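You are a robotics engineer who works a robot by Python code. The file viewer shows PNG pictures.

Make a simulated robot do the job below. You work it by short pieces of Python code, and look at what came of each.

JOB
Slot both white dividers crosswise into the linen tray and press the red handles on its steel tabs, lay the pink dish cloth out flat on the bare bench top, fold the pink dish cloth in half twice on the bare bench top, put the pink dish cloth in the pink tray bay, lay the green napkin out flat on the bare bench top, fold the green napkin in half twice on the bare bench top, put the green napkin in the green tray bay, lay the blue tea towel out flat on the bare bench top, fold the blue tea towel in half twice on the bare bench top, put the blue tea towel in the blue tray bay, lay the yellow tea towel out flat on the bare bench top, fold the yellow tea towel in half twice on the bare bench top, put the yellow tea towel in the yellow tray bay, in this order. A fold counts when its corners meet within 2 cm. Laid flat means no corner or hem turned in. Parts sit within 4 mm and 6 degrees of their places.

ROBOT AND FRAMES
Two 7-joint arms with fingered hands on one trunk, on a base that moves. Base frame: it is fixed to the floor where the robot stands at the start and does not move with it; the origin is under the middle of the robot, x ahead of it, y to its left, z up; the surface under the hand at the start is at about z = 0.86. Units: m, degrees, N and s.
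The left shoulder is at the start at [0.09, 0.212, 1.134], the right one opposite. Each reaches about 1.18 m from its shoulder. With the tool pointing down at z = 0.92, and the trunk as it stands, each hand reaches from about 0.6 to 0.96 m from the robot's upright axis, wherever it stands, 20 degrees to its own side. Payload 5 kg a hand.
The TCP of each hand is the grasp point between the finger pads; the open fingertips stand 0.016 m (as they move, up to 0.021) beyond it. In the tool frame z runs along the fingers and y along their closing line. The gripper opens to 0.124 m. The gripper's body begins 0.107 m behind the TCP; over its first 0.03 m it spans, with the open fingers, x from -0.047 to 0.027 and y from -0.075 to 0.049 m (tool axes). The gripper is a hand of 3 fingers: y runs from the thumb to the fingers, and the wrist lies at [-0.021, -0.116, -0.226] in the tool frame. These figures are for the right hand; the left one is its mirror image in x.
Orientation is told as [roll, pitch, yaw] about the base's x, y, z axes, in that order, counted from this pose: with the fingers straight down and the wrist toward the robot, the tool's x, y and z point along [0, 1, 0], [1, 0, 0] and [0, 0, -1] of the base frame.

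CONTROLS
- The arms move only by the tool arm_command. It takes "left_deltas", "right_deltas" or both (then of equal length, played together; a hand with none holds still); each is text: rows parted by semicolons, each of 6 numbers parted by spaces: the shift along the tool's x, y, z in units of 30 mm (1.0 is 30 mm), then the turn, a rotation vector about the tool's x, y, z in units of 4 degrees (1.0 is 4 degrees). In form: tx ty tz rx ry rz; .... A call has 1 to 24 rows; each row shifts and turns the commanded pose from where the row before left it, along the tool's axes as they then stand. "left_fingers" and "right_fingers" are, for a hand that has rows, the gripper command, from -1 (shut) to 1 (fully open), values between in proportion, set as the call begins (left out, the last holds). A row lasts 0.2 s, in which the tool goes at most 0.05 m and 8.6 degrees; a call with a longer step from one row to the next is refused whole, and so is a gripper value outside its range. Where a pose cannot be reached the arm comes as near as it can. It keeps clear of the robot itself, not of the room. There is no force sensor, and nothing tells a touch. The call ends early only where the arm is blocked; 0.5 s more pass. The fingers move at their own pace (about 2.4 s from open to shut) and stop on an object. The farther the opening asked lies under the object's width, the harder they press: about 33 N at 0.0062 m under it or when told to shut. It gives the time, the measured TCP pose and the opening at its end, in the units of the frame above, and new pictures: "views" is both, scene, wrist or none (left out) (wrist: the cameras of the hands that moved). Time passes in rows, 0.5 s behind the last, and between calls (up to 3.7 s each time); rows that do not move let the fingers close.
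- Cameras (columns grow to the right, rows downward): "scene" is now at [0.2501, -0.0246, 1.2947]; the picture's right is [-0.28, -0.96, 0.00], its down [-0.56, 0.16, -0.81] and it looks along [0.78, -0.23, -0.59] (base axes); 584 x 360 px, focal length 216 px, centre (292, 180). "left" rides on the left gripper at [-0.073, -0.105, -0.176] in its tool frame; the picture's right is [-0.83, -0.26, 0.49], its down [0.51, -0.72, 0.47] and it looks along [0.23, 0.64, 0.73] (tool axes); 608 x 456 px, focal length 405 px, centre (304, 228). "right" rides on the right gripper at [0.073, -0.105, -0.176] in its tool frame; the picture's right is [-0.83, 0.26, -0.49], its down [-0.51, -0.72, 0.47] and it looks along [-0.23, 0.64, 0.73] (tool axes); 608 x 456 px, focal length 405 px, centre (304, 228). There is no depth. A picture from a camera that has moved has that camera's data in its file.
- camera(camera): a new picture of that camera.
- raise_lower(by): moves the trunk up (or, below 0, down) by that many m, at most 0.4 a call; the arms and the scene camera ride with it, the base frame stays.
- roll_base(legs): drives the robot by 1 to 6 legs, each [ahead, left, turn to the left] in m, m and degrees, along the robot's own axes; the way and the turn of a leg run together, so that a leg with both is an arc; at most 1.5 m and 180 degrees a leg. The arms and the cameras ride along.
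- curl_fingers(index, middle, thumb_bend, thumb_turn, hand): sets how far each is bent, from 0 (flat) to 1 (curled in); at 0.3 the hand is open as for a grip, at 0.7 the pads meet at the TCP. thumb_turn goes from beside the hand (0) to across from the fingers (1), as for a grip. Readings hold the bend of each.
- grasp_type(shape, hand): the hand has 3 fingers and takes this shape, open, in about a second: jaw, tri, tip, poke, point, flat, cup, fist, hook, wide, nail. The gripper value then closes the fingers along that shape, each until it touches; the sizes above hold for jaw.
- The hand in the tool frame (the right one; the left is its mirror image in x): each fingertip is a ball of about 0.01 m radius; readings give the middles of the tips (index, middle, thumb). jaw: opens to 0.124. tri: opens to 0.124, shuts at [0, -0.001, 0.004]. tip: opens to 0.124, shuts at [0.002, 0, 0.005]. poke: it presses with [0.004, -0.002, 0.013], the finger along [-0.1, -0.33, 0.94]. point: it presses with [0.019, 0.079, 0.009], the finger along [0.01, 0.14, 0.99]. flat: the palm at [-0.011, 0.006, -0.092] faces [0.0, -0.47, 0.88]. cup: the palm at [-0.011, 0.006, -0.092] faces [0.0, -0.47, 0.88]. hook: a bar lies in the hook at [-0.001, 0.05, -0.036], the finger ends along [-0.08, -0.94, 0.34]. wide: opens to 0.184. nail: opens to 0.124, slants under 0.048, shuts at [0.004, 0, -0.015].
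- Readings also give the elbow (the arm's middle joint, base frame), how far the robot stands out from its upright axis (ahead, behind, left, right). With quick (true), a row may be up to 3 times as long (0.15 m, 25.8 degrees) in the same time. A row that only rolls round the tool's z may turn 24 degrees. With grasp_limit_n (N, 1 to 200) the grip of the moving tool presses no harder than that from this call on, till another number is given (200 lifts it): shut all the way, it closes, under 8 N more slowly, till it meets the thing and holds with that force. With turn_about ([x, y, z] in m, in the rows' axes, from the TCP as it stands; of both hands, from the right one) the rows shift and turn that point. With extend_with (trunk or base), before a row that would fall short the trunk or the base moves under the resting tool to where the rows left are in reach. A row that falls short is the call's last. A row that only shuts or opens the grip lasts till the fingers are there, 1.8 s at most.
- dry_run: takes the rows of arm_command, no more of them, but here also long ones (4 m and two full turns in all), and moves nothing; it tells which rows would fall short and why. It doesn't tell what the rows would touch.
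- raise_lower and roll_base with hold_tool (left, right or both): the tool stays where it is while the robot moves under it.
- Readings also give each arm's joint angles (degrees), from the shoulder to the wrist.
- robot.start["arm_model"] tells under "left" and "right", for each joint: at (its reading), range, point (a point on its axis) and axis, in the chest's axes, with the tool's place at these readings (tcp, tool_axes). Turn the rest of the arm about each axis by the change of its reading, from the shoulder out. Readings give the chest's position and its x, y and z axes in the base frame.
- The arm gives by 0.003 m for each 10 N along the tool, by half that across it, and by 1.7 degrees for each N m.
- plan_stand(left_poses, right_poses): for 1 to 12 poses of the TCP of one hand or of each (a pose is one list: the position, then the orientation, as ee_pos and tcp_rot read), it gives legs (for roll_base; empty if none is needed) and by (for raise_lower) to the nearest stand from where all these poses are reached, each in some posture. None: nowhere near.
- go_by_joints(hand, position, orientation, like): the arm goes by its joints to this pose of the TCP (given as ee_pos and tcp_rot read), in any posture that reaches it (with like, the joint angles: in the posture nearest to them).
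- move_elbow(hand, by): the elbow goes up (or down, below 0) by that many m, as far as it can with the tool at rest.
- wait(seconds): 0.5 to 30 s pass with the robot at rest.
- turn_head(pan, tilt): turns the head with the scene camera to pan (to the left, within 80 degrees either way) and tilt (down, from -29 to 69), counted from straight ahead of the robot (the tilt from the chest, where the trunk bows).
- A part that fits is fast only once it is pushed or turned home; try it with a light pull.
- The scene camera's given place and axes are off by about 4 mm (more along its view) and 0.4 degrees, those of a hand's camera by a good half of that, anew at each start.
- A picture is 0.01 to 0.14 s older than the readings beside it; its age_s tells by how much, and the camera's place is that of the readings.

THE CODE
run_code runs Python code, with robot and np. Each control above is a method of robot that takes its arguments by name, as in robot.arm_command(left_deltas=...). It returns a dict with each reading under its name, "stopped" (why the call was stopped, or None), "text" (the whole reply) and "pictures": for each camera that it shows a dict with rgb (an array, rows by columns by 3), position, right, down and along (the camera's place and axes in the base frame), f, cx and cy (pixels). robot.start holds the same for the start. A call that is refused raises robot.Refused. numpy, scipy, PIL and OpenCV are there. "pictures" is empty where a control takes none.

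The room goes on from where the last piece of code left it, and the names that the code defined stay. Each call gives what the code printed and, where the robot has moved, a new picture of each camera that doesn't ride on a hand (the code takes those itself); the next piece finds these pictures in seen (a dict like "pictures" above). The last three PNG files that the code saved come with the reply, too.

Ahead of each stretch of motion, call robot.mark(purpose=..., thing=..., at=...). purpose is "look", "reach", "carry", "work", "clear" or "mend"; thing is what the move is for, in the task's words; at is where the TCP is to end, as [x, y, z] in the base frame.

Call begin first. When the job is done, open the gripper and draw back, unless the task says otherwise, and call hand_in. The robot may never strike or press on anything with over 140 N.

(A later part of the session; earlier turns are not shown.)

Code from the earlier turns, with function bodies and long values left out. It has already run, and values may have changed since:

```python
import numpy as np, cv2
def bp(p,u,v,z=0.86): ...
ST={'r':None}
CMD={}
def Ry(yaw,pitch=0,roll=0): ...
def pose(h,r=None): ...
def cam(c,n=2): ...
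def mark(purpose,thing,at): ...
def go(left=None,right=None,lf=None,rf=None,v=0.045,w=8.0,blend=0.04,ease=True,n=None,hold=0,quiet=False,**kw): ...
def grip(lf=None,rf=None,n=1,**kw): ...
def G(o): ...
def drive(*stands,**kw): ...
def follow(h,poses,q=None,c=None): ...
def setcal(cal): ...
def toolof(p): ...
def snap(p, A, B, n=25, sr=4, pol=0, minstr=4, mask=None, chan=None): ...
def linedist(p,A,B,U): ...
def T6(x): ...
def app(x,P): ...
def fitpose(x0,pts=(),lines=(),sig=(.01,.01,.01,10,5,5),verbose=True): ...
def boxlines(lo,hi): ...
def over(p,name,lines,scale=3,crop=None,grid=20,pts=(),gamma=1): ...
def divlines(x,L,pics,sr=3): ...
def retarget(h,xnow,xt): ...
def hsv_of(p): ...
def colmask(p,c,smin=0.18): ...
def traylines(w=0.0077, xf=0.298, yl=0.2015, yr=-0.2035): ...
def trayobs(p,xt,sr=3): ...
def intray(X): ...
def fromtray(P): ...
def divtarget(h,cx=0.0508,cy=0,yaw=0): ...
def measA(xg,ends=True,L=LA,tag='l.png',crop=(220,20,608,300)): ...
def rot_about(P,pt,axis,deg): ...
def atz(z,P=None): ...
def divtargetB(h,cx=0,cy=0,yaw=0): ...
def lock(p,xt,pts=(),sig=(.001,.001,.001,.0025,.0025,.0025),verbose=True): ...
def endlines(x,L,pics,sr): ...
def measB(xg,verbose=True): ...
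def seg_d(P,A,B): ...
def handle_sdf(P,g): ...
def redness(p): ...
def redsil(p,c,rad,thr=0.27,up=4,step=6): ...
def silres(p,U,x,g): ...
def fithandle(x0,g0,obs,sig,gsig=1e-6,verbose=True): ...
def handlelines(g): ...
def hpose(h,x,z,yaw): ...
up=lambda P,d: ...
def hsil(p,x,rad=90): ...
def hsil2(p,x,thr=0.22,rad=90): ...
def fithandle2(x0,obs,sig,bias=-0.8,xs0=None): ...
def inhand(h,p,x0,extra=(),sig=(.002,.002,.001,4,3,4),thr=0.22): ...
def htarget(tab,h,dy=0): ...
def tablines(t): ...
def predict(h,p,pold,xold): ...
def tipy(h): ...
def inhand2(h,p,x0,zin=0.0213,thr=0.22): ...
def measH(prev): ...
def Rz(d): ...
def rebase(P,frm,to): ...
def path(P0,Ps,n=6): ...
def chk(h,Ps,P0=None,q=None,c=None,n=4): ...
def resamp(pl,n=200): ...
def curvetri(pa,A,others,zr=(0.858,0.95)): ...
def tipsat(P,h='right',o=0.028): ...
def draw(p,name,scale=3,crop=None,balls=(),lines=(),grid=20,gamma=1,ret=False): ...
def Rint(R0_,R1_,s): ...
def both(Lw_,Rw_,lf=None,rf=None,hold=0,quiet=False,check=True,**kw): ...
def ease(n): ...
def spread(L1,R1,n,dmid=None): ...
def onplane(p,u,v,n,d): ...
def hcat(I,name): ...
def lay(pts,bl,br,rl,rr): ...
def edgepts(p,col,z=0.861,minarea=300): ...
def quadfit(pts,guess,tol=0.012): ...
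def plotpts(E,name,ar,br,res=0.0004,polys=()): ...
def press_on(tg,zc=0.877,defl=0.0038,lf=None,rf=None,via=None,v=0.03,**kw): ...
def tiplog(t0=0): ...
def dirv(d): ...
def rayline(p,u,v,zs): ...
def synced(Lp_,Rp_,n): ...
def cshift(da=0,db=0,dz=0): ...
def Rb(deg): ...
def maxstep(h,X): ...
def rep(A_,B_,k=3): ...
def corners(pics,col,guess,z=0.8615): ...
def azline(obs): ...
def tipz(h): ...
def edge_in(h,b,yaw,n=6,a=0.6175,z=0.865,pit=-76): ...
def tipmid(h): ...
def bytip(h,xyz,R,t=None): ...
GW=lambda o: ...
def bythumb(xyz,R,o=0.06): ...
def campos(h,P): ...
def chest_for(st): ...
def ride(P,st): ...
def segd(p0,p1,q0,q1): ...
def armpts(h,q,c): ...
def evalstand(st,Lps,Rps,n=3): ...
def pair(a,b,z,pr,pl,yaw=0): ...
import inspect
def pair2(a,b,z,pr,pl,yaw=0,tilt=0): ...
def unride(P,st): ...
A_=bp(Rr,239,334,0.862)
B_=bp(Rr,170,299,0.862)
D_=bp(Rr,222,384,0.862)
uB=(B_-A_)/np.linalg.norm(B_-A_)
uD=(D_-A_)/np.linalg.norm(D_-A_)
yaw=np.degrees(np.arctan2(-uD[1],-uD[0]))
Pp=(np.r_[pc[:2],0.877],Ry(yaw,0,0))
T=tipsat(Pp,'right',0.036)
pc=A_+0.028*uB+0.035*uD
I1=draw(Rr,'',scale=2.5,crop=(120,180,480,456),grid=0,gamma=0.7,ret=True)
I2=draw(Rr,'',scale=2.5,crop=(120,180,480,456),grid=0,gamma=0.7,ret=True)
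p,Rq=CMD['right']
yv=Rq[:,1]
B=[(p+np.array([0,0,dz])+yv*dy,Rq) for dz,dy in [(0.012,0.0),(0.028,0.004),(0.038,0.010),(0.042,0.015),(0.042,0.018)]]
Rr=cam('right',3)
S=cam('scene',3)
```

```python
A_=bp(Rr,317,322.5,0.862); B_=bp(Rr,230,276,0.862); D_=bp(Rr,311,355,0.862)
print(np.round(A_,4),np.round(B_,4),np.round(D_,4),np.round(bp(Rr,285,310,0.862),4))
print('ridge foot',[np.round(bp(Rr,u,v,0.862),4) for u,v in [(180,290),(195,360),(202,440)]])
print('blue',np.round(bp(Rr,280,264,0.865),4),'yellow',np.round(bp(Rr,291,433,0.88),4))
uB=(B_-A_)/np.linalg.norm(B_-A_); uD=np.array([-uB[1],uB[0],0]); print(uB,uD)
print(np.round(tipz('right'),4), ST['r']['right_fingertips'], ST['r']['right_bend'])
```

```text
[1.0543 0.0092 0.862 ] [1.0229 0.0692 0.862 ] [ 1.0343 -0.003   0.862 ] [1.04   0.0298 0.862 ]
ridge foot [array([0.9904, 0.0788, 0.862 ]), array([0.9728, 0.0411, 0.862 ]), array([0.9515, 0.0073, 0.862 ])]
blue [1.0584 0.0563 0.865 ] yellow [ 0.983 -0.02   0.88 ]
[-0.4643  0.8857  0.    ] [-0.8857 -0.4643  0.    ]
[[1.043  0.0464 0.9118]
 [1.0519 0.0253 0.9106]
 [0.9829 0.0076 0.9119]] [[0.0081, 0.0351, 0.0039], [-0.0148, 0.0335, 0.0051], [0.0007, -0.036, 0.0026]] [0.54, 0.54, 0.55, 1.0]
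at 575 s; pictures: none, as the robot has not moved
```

```python
pc=A_+0.025*uB+0.029*uD
Rq=Ry(27.5,1.5,0)
mark('reach','green napkin',[pc[0],pc[1],0.874])
go(right=[(np.r_[pc[:2],0.884],Rq)],n=4,quiet=True)
e=pose('right')[0]-CMD['right'][0]; print('free',np.round(e*1000,1),np.round(tipz('right'),4))
go(right=[(np.r_[pc[:2]-0.6*e[:2],0.8715-0.7*e[2]],Rq)],n=2)
print(np.round(tipz('right'),4))
Rr=cam('right'); I1=draw(Rr,'',scale=2.5,crop=(120,180,480,456),grid=0,gamma=0.7,ret=True)
grip(rf=G(0.02),n=1,grasp_limit_n=7.9)
print(np.round(tipz('right'),4))
Rr=cam('right'); I2=draw(Rr,'',scale=2.5,crop=(120,180,480,456),grid=0,gamma=0.7,ret=True)
hcat([I1,I2],'w.png')
```

```text
free [-0.3 -1.4  0.8] [[1.044  0.0398 0.8799]
 [1.0531 0.0188 0.8787]
 [0.9844 0.0005 0.8833]]
t 576.6 stopped: None base [ 0.1649  0.1934 -0.6   ] chest z 1.1484
  left [0.8707 0.4738 1.1008] [-55.   -5.3 -10.8] open 0.04 elb [0.39 0.86 1.11] q [104  79 -60 107 128 -45  22] err [-0.2 -1.2  1.3]
  right [1.017  0.0181 0.8767] [ 0.1  1.2 27.4] open 0.0502 elb [ 0.6  -0.34  1.04] q [106  45 -69  95  66 -65  20] err [-0.3 -0.6  5.8]
[[1.0443 0.0414 0.8721]
 [1.0534 0.0204 0.8709]
 [0.9846 0.0022 0.8749]]
t 578.3 stopped: None base [ 0.1649  0.1934 -0.6   ] chest z 1.1483
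  left [0.8712 0.4738 1.1006] [-55.   -5.2 -10.9] open 0.04 elb [0.39 0.86 1.11] q [104  79 -60 107 128 -45  22] err [ 0.2 -1.2  1.1]
  right [1.0183 0.017  0.8757] [-0.1  1.2 27.4] open 0.0183 elb [ 0.6  -0.34  1.04] q [106  45 -69  95  66 -66  20] err [ 1.1 -1.7  4.8]
[[1.028  0.0309 0.8706]
 [1.0398 0.011  0.872 ]
 [1.0052 0.0113 0.874 ]]
at 578 s; pictures: scene, w.png
```

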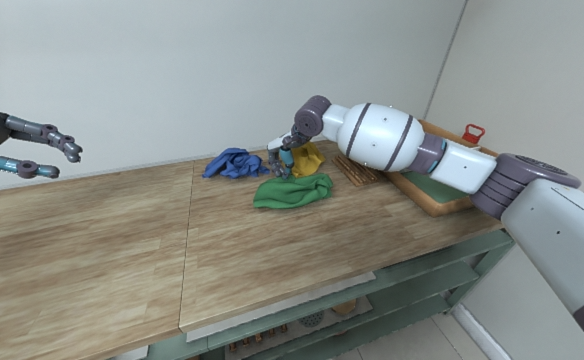

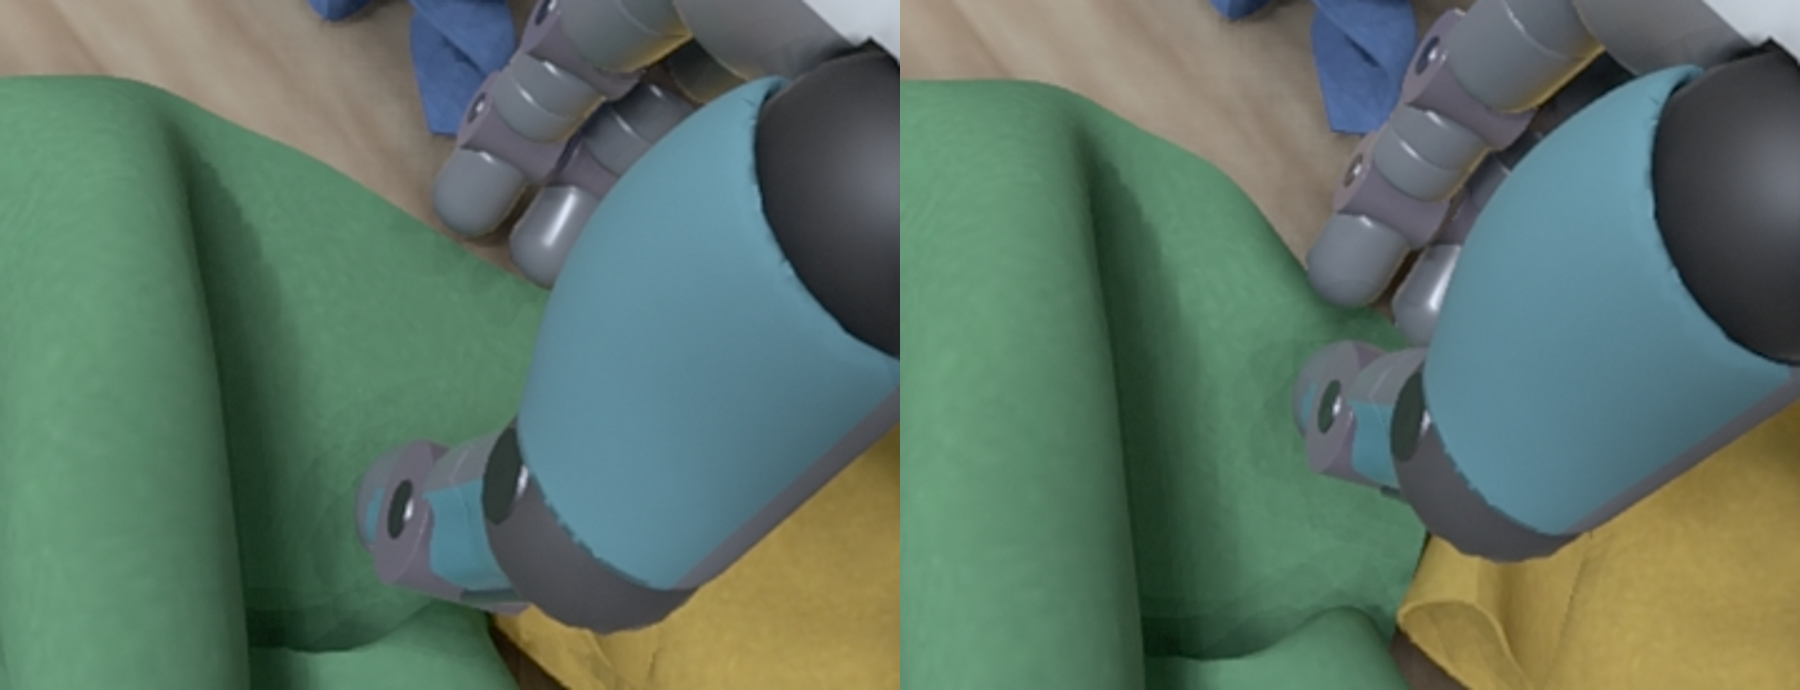

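```python
T=np.array(tipz('right')); fm=(T[0]+T[1])/2
Rq=Ry(15,-0.8,0); o=0.056
tgt=fm+np.array([0.002,0.001,0])-Rq@np.array([-0.0035,0.0095+o/2,0.0045]); print(np.round(tgt,4),np.round(tipsat((tgt,Rq),'right',o),4))
p,R0_=CMD['right']
Rmid=Ry(20,4,0)
B=[(np.r_[p[:2]+(tgt[:2]-p[:2])*s,z],Rint(R0_,Rmid,min(1,s*2)) if s<=0.5 else Rint(Rmid,Rq,(s-0.5)*2)) for s,z in [(0.2,0.878),(0.45,0.880),(0.75,0.881),(1,0.880),(1,0.875),(1,0.871)]]
both(None,B,rf=G(o),grasp_limit_n=12)
print(np.round(tipz('right'),4))
Rr=cam('right',3); draw(Rr,'r.png',scale=3.5,crop=(120,180,480,456),grid=0,gamma=0.7)
```

```text
[0.9987 0.0156 0.8753] [[1.0334 0.0332 0.8708]
 [1.0396 0.01   0.8708]
 [0.9611 0.0055 0.8717]]
t 580.1 stopped: None base [ 0.1649  0.1934 -0.6   ] chest z 1.1472
  left [0.8725 0.4731 1.0992] [-55.   -5.2 -10.8] open 0.04 elb [0.39 0.86 1.11] q [104  79 -60 107 128 -45  22] err [ 1.5 -1.9 -0.3]
  right [0.9976 0.0152 0.8759] [-0.4 -0.4 14.9] open 0.0558 elb [ 0.59 -0.35  1.04] q [106  47 -70 102  56 -69  38] err [-1.2 -0.4  4.9]
[[1.0321 0.0333 0.8711]
 [1.0385 0.01   0.8711]
 [0.9603 0.0053 0.8715]]
at 580 s; pictures: scene, r.png
```

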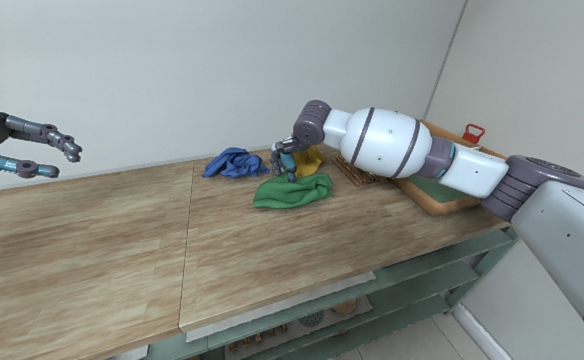

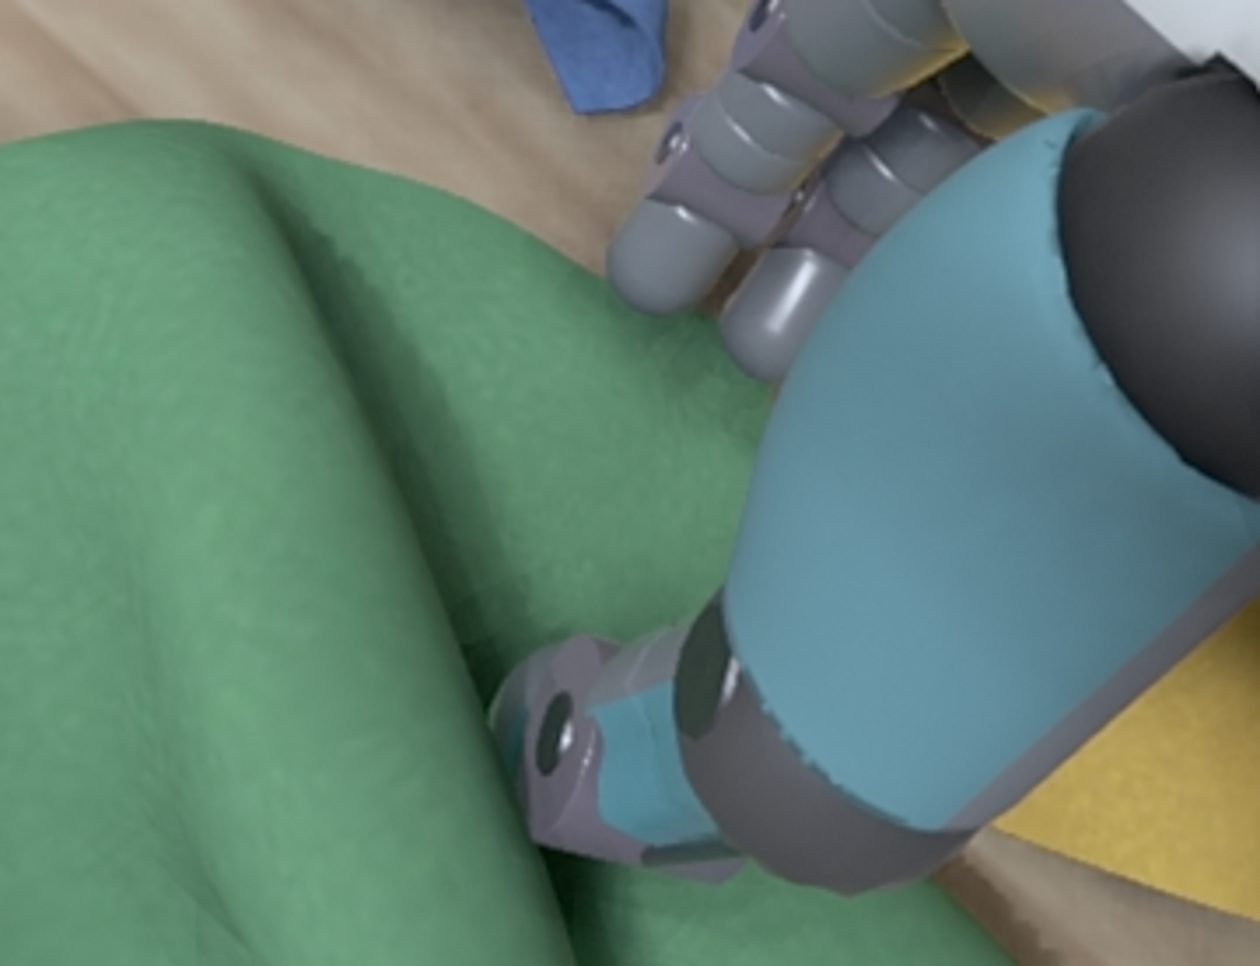

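```python
grip(rf=-1,n=1,grasp_limit_n=7.9)
print(np.round(tipz('right'),4))
Rr=cam('right',3); S=cam('scene',3)
draw(Rr,'r.png',scale=3.5,crop=(120,180,480,456),grid=0,gamma=0.7)
draw(S,'s.png',scale=9,crop=(230,120,350,215),grid=0,gamma=0.7)
```

```text
t 581.0 stopped: None base [ 0.1649  0.1934 -0.6   ] chest z 1.147
  left [0.8723 0.4732 1.0996] [-55.   -5.3 -10.9] open 0.04 elb [0.39 0.86 1.11] q [104  79 -60 107 128 -45  22] err [ 1.3 -1.8  0.1]
  right [0.9985 0.016  0.8761] [-0.3 -0.4 14.9] open 0.039 elb [ 0.59 -0.35  1.04] q [106  47 -70 102  57 -69  38] err [-0.2  0.4  5.1]
[[1.0206 0.0302 0.8707]
 [1.0271 0.0076 0.8705]
 [0.9633 0.007  0.8721]]
at 583 s; pictures: scene, r.png, s.png
```

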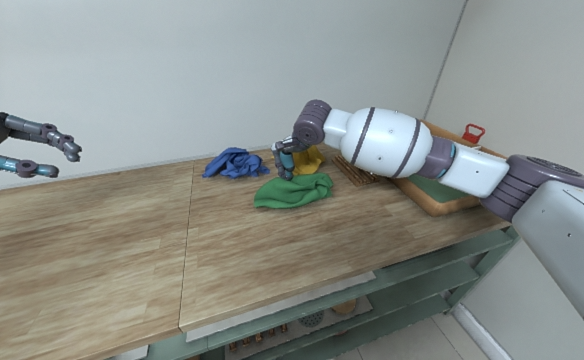

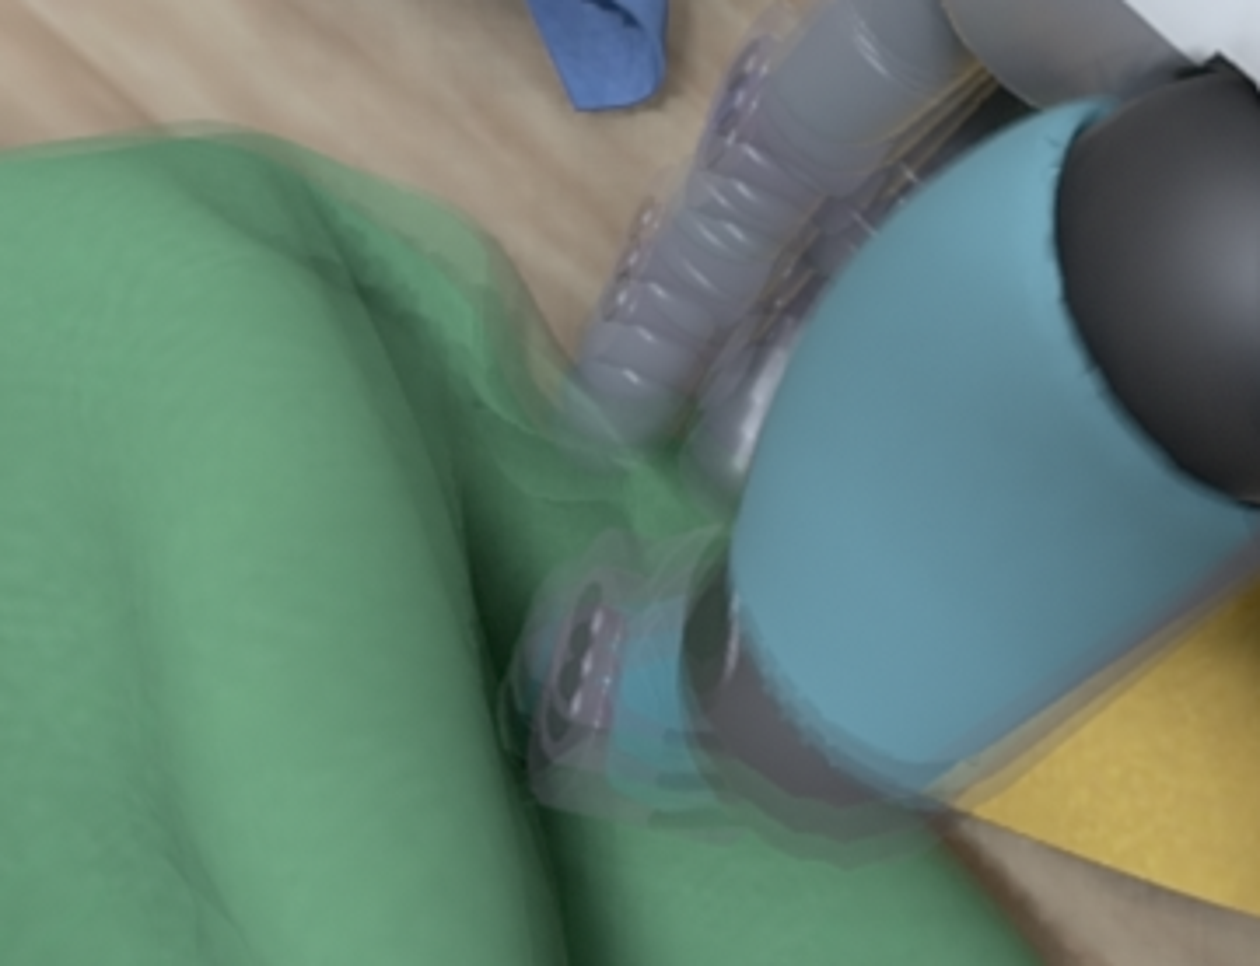

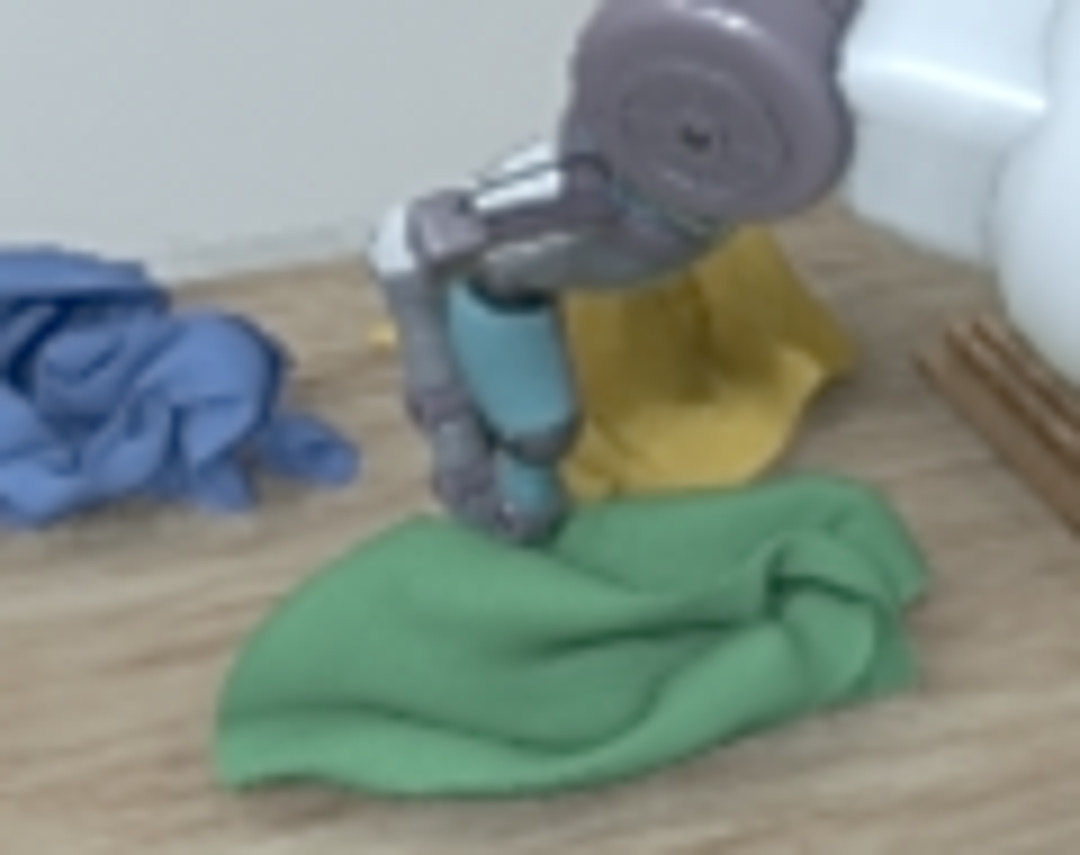

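```python
Rr=cam('right',3)
draw(Rr,'r.png',scale=3.5,crop=(120,180,480,456),grid=0,gamma=0.7)
r=robot.camera(camera='right'); print({k:v for k,v in r.items() if k.startswith('right_') and 'joint' not in k})
```

```text
{}
at 583 s; pictures: r.png
```

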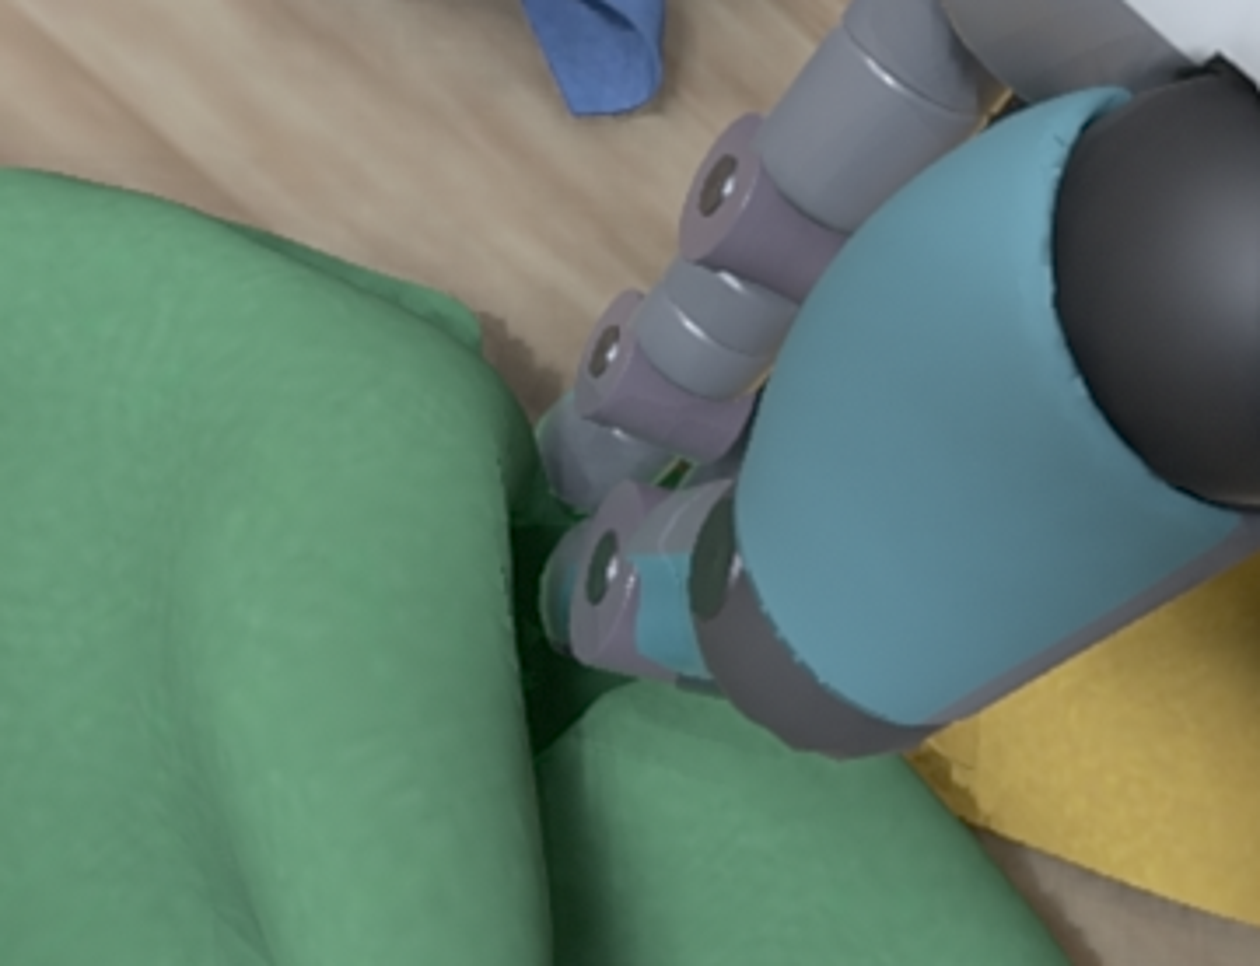

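```python
p,Rq=CMD['right']
B=[(p+np.array([da,0,dz]),Rq) for da,dz in [(0.001,0.008),(0.004,0.02),(0.009,0.035),(0.013,0.048),(0.015,0.055)]]
both(None,B,grasp_limit_n=12)
Rr=cam('right',3); S=cam('scene',3)
draw(Rr,'r.png',scale=3.2,crop=(80,160,480,456),grid=20,gamma=0.7)
draw(S,'s.png',scale=9,crop=(230,120,350,215),grid=20,gamma=0.7)
```

```text
t 584.6 stopped: None base [ 0.1649  0.1934 -0.6   ] chest z 1.1466
  left [0.8707 0.4729 1.1002] [-55.   -5.2 -10.9] open 0.04 elb [0.39 0.86 1.11] q [104  79 -60 107 128 -45  22] err [-0.3 -2.1  0.7]
  right [1.0143 0.0148 0.928 ] [-0.3 -0.8 15. ] open 0.0 elb [ 0.6  -0.34  1.06] q [109  46 -68  99  60 -72  36] err [ 0.6 -0.8  2. ]
at 585 s; pictures: scene, r.png, s.png
```

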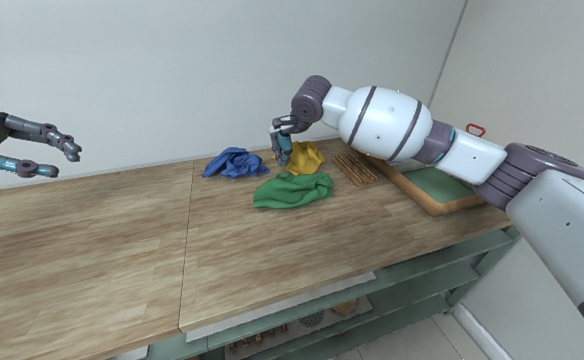

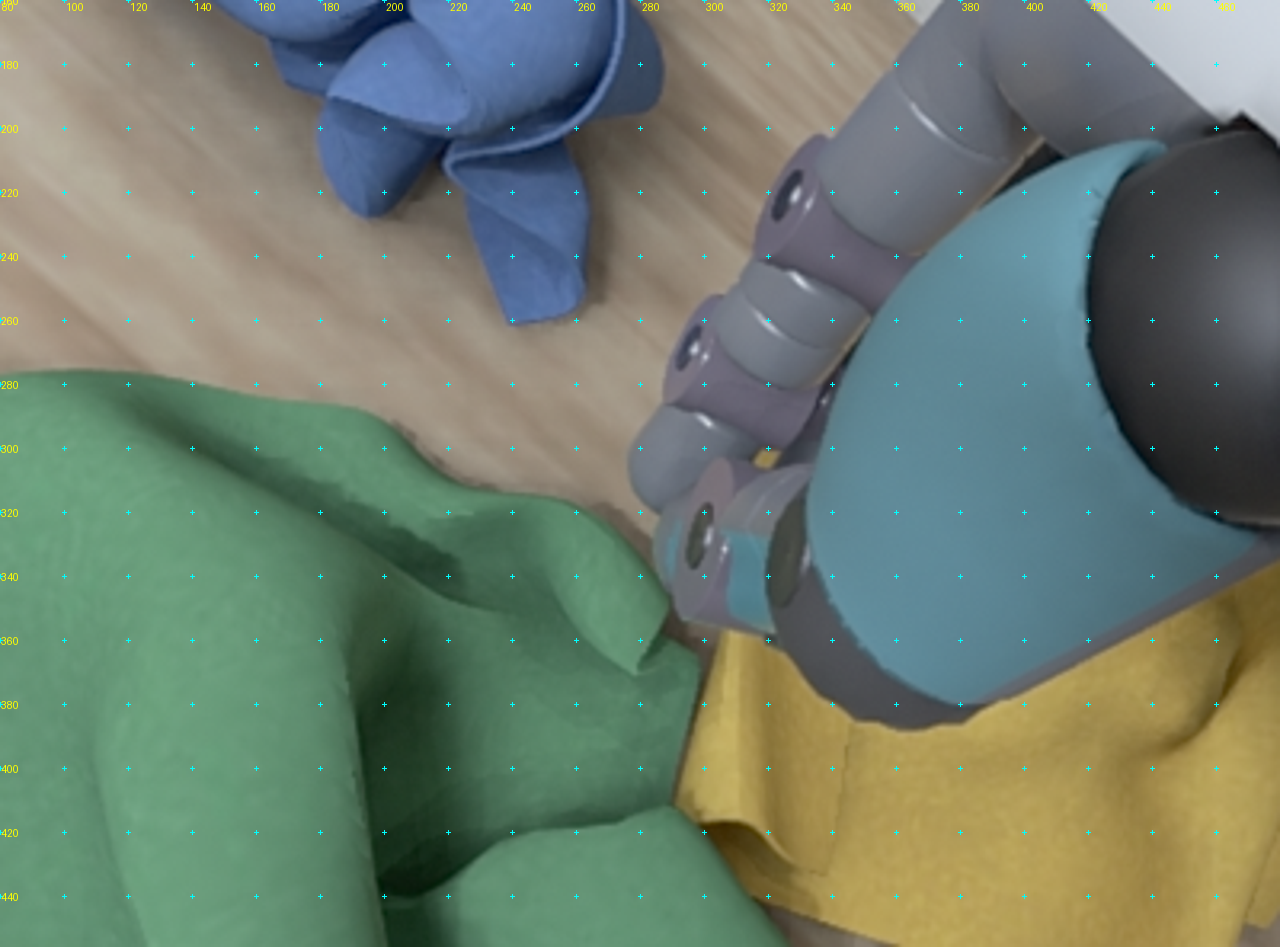

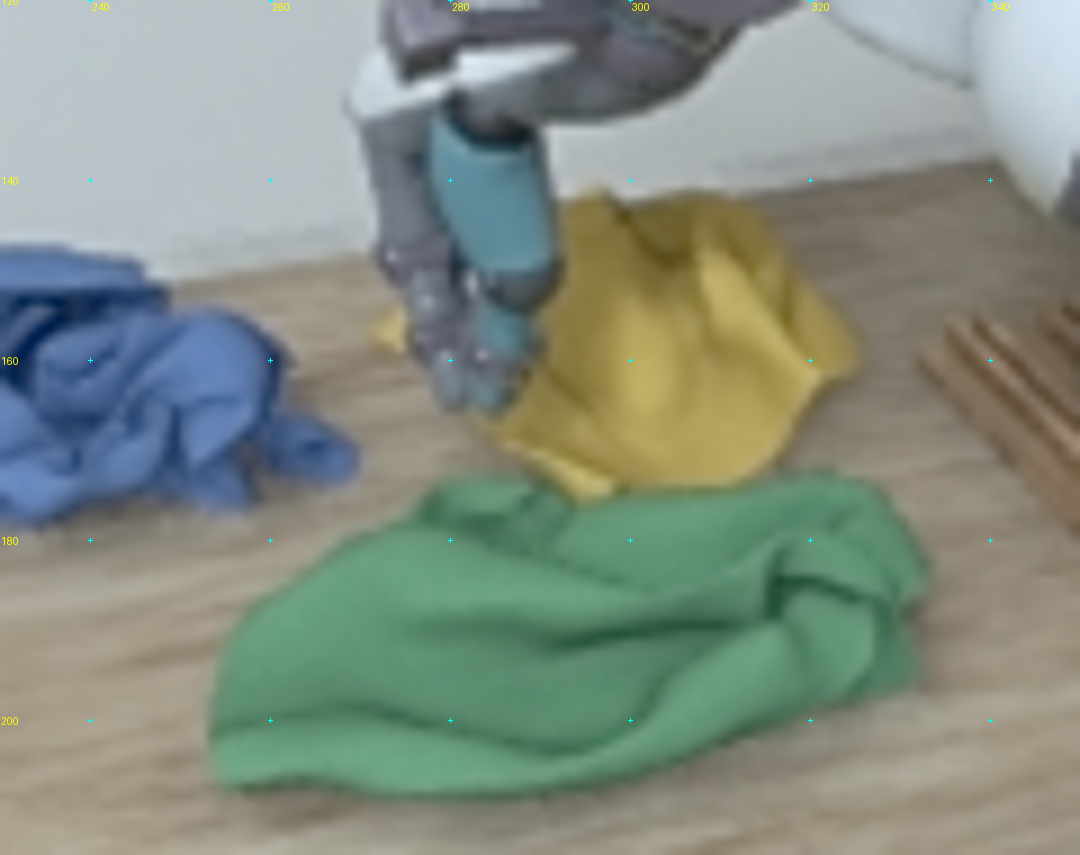

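```python
S=cam('scene',8)
for z in (0.870,0.878,0.886):
    print(z,[np.round(bp(Rr,u,v,z),4)[:2].tolist() for u,v in [(279,369),(289,347),(255,317),(254,345)]])
print('side hem',[np.round(bp(Rr,u,v,0.862),4)[:2].tolist() for u,v in [(298,365),(291,410),(287,358)]])
print('top hem',[np.round(bp(Rr,u,v,0.862),4)[:2].tolist() for u,v in [(225,312),(195,289)]])
lines=[[bp(Rr,279,369,0.862),bp(Rr,279,369,0.895)],[bp(Rr,255,317,0.862),bp(Rr,255,317,0.895)]]
I1=draw(S,'',scale=20,crop=(265,160,310,195),grid=10,gamma=0.6,lines=lines,ret=True)
I2=draw(Rr,'',scale=7,crop=(200,295,320,395),grid=20,gamma=0.6,ret=True)
hcat([I1,I2],'a.png')
```

```text
0.87 [[1.0102, -0.004], [1.0263, -0.0019], [1.0261, 0.0278], [1.011, 0.0177]]
0.878 [[1.0061, -0.0018], [1.0217, 0.0002], [1.0214, 0.0289], [1.0069, 0.0191]]
0.886 [[1.002, 0.0003], [1.017, 0.0023], [1.0168, 0.03], [1.0028, 0.0205]]
side hem [[1.0254, -0.0157], [0.9991, -0.0266], [1.0239, -0.0068]]
top hem [[1.0189, 0.0443], [1.017, 0.0685]]
at 585 s; pictures: a.png
```

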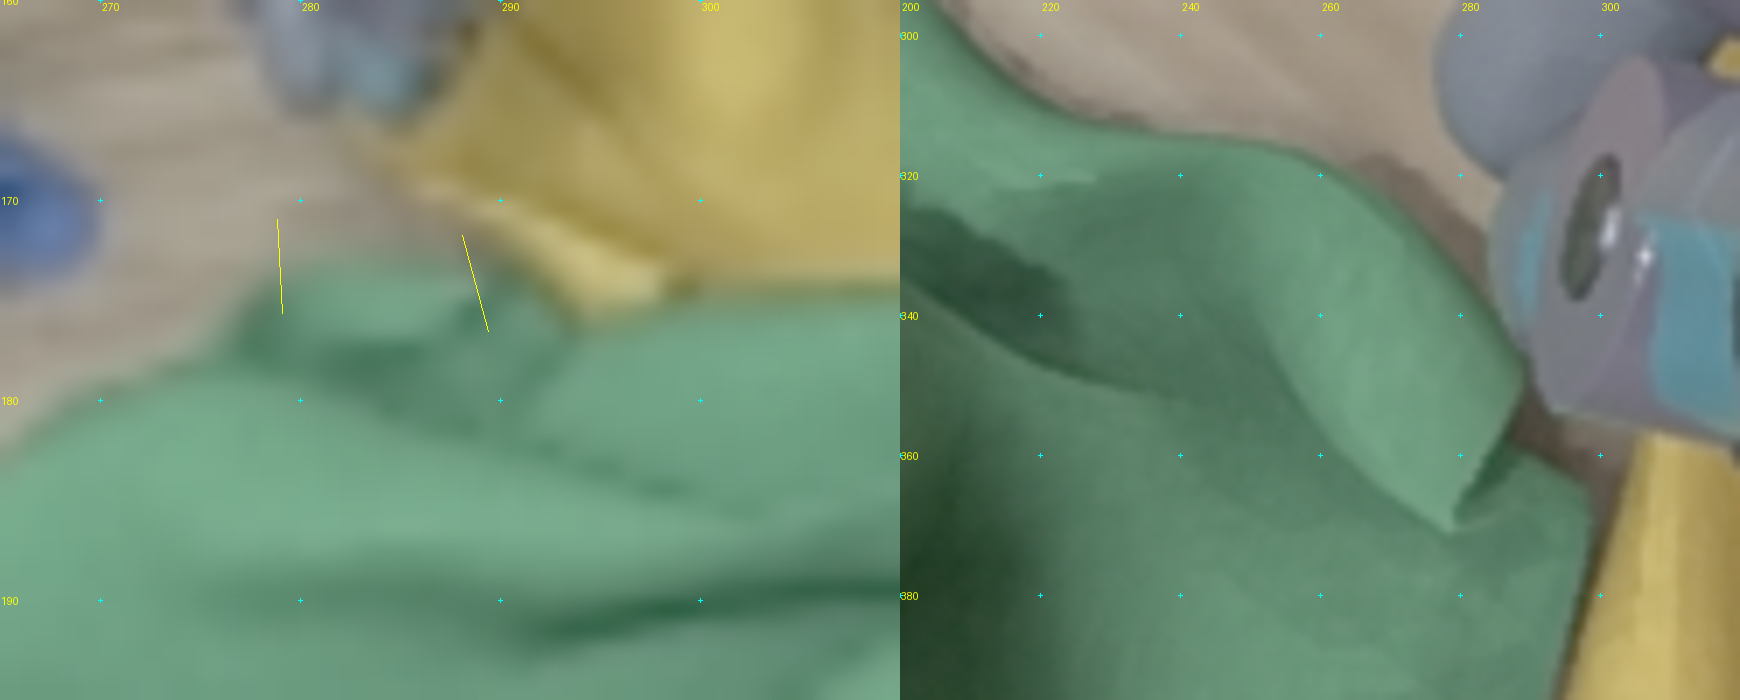

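```python
Rq=Ry(20,-0.8,0); pc=np.array([1.012,0.016])
mark('reach','green napkin',[pc[0],pc[1],0.875])
p,R0_=CMD['right']
B=[(np.r_[p[:2]+(pc-p[:2])*s,z],Rint(R0_,Rq,s)) for s,z in [(0.3,0.924),(0.7,0.918),(1,0.908),(1,0.896),(1,0.885),(1,0.877),(1,0.8735)]]
both(None,B,rf=G(0.04),grasp_limit_n=12)
print(np.round(tipz('right'),4))
Rr=cam('right',2); I1=draw(Rr,'',scale=2.5,crop=(120,180,480,456),grid=0,gamma=0.7,ret=True); I1.save('r.png')
```

```text
t 586.2 stopped: None base [ 0.1649  0.1933 -0.6   ] chest z 1.1478
  left [0.8705 0.4727 1.1004] [-55.   -5.2 -10.9] open 0.04 elb [0.39 0.86 1.11] q [104  79 -60 107 128 -45  22] err [-0.4 -2.3  0.9]
  right [1.0137 0.015  0.8768] [ 0.  -0.9 19.8] open 0.0376 elb [ 0.59 -0.35  1.04] q [105  46 -68  98  60 -66  31] err [ 1.7 -1.   3.3]
[[1.0387 0.0322 0.8718]
 [1.0475 0.0109 0.8726]
 [0.9842 0.0047 0.8732]]
at 586 s; pictures: scene, r.png
```

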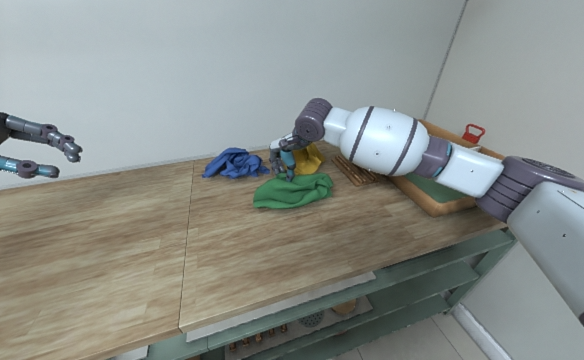

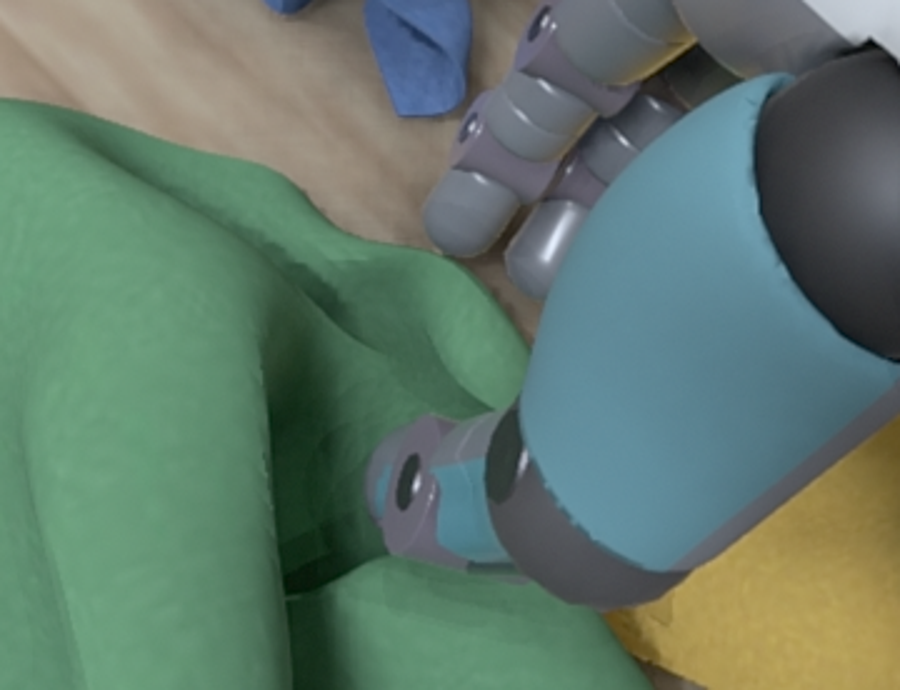

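```python
p,Rq=CMD['right']
both(None,[(p+np.array([0,0,-0.001]),Rq)]*7,rf=-1,grasp_limit_n=12)
print(np.round(tipz('right'),4))
Rr=cam('right',2); I1=draw(Rr,'',scale=3.5,crop=(160,220,440,456),grid=0,gamma=0.7,ret=True); I1.save('r.png')
```

```text
t 588.6 stopped: None base [ 0.1649  0.1934 -0.6   ] chest z 1.1478
  left [0.8726 0.4732 1.1007] [-55.   -5.3 -10.9] open 0.04 elb [0.39 0.86 1.11] q [104  79 -60 107 128 -45  22] err [ 1.6 -1.8  1.2]
  right [1.0129 0.0146 0.8773] [ 0.  -0.8 19.8] open 0.0 elb [ 0.59 -0.35  1.04] q [105  46 -68  98  60 -66  31] err [ 0.9 -1.4  4.8]
[[1.0136 0.0242 0.8723]
 [1.0224 0.002  0.8723]
 [1.0004 0.0098 0.8722]]
at 589 s; pictures: scene, r.png
```

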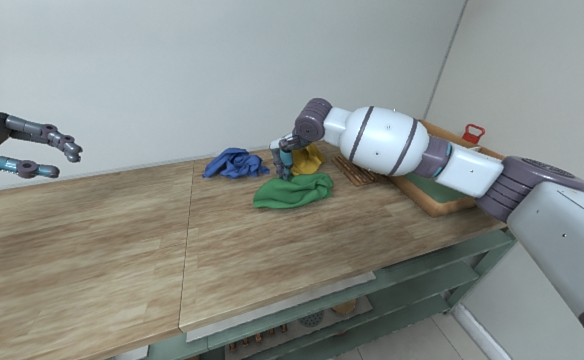

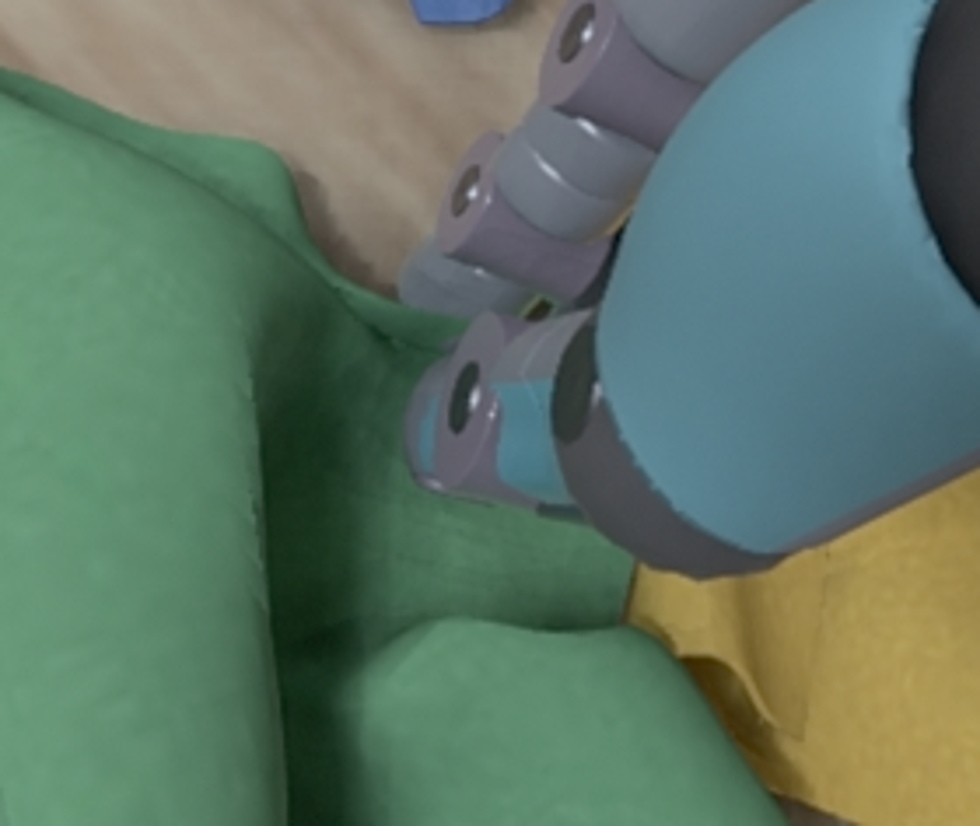

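```python
mark('carry','green napkin',[0.90,0.06,1.33])
p,Rq=CMD['right']
B=[(p+np.array([da,db,dz]),Rq) for da,db,dz in [(0,0,0.006),(-0.001,0,0.016),(-0.004,0.001,0.032),(-0.009,0.002,0.052),(-0.015,0.004,0.075),(-0.022,0.006,0.098),(-0.027,0.008,0.115),(-0.03,0.009,0.125)]]
both(None,B,grasp_limit_n=15)
print(np.round(tipz('right'),4))
Rr=cam('right',2); S=cam('scene',3); L=cam('left',2)
hcat([draw(Rr,'',scale=3,crop=(160,200,440,456),grid=0,gamma=0.7,ret=True),draw(S,'',scale=7,crop=(230,105,350,215),grid=0,gamma=0.7,ret=True)],'a.png')
draw(L,'l.png',scale=1.6,grid=0,gamma=0.7)
```

```text
t 590.6 stopped: None base [ 0.1649  0.1934 -0.6   ] chest z 1.1466
  left [0.8731 0.4731 1.1004] [-55.   -5.2 -10.9] open 0.04 elb [0.39 0.86 1.11] q [104  79 -60 107 128 -45  22] err [ 2.2 -1.9  0.9]
  right [0.9831 0.024  1.    ] [-0.1 -0.9 19.8] open 0.0 elb [ 0.6  -0.35  1.09] q [113  47 -65 103  66 -76  33] err [ 1.1 -1.   2.5]
[[0.9862 0.0342 0.9942]
 [0.9905 0.0109 0.9958]
 [0.9721 0.0203 0.9954]]
at 591 s; pictures: scene, a.png, l.png
```

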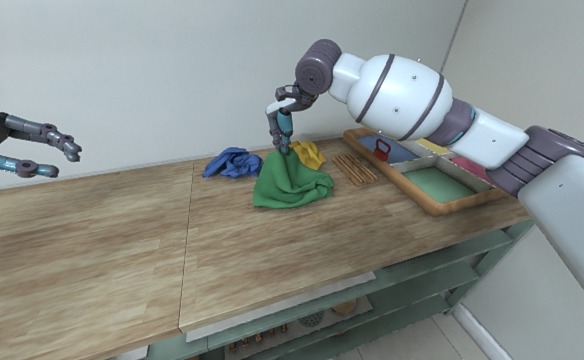

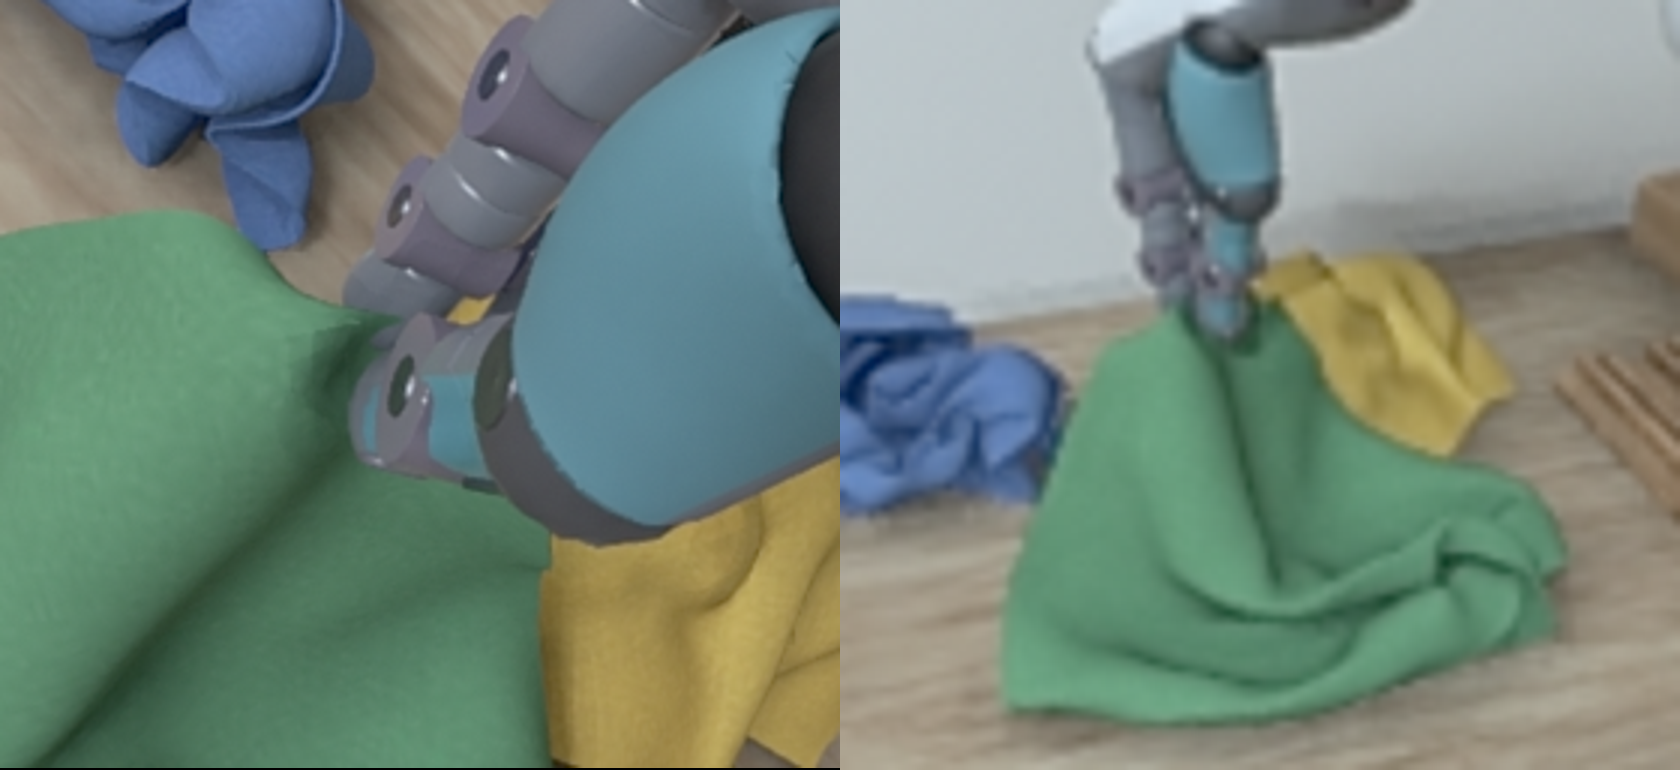

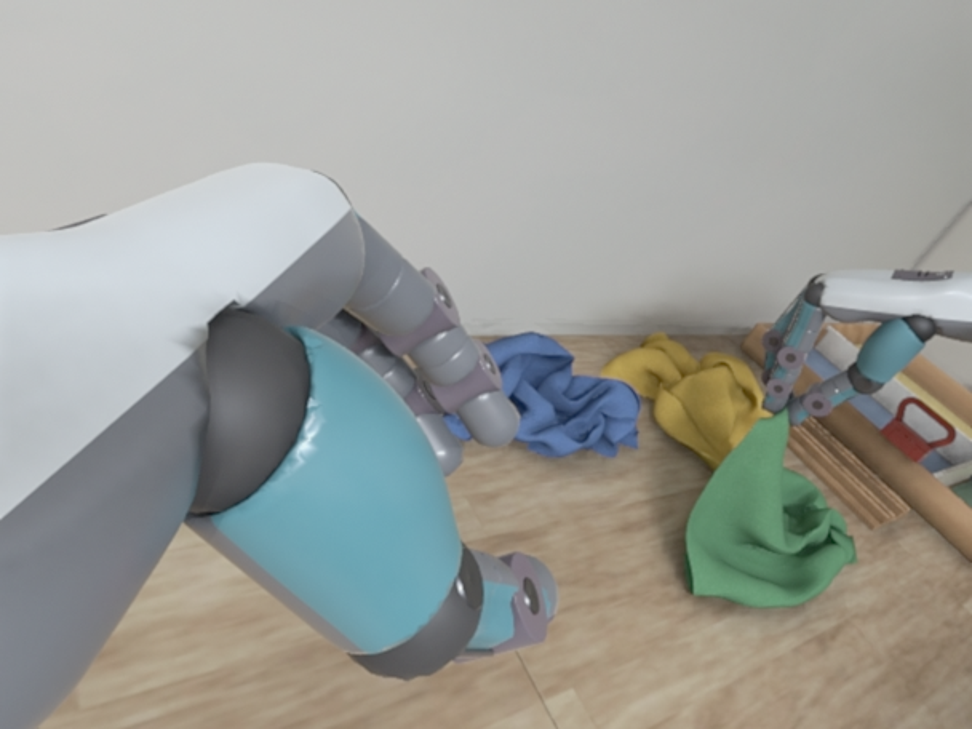

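```python
for z,pt in ((1.34,-20),(1.38,-25),(1.42,-30)):
    H=(np.array([0.87,0.09,z]),Ry(15,pt,5))
    _,B=synced(None,[(np.array([0.935,0.04,1.16]),Ry(18,-8,2)),H],14)
    rep(None,B,5)
    print(np.round(follow('right',B)[-1][2],2))
```

```text
right step (np.float64(0.033), np.float64(2.1)) [[114, 47, -65, 104, 67, -77, 33], [122, 48, -60, 108, 71, -82, 38], [131, 45, -55, 111, 72, -87, 46], [135, 43, -53, 111, 72, -89, 49]] e 0.0002
[ 0.61 -0.33  1.23]
right step (np.float64(0.036), np.float64(2.7)) [[114, 47, -65, 104, 67, -77, 33], [123, 48, -59, 108, 71, -83, 39], [133, 45, -54, 111, 71, -87, 46], [137, 42, -52, 110, 70, -88, 49]] e 0.0
[ 0.61 -0.33  1.24]
right step (np.float64(0.039), np.float64(3.2)) [[114, 47, -65, 104, 67, -77, 34], [123, 48, -59, 109, 71, -83, 40], [134, 44, -53, 110, 70, -86, 46], [139, 42, -51, 109, 68, -86, 48]] e 0.0
[ 0.61 -0.32  1.26]
at 591 s; pictures: none, as the robot has not moved
```

```python
H=(np.array([0.88,0.09,1.385]),Ry(15,-22,5))
_,B=synced(None,[(np.array([0.935,0.04,1.16]),Ry(18,-8,2)),H],16)
mark('carry','green napkin',[0.695,0.32,1.385])
both(None,B,quiet=True)
Ss=cam('scene',1)
drive((-0.02,0.42,0))
S=cam('scene',3); L=cam('left',3); Rr=cam('right',2)
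draw(S,'s.png',scale=2.5,grid=40)
hcat([draw(L,'',scale=1.5,grid=40,gamma=0.8,ret=True),draw(Rr,'',scale=1.5,grid=40,gamma=0.8,ret=True)],'w.png')
```

```text
t 597.8 stopped: None base [-0.0161  0.4095  0.1   ] chest z 1.1458
  left [0.6866 0.698  1.0989] [-55.  -5. -10.] open 0.04 elb [0.2  1.08 1.11] q [104  79 -60 107 128 -45  22] err [0. 0. 0.]
  right [0.7029 0.3141 1.3843] [  4.8 -22.   16. ] open 0.0 elb [ 0.44 -0.09  1.25] q [138  41 -53 106  72 -89  47] err [0. 0. 0.]
at 602 s; pictures: scene, s.png, w.png
```

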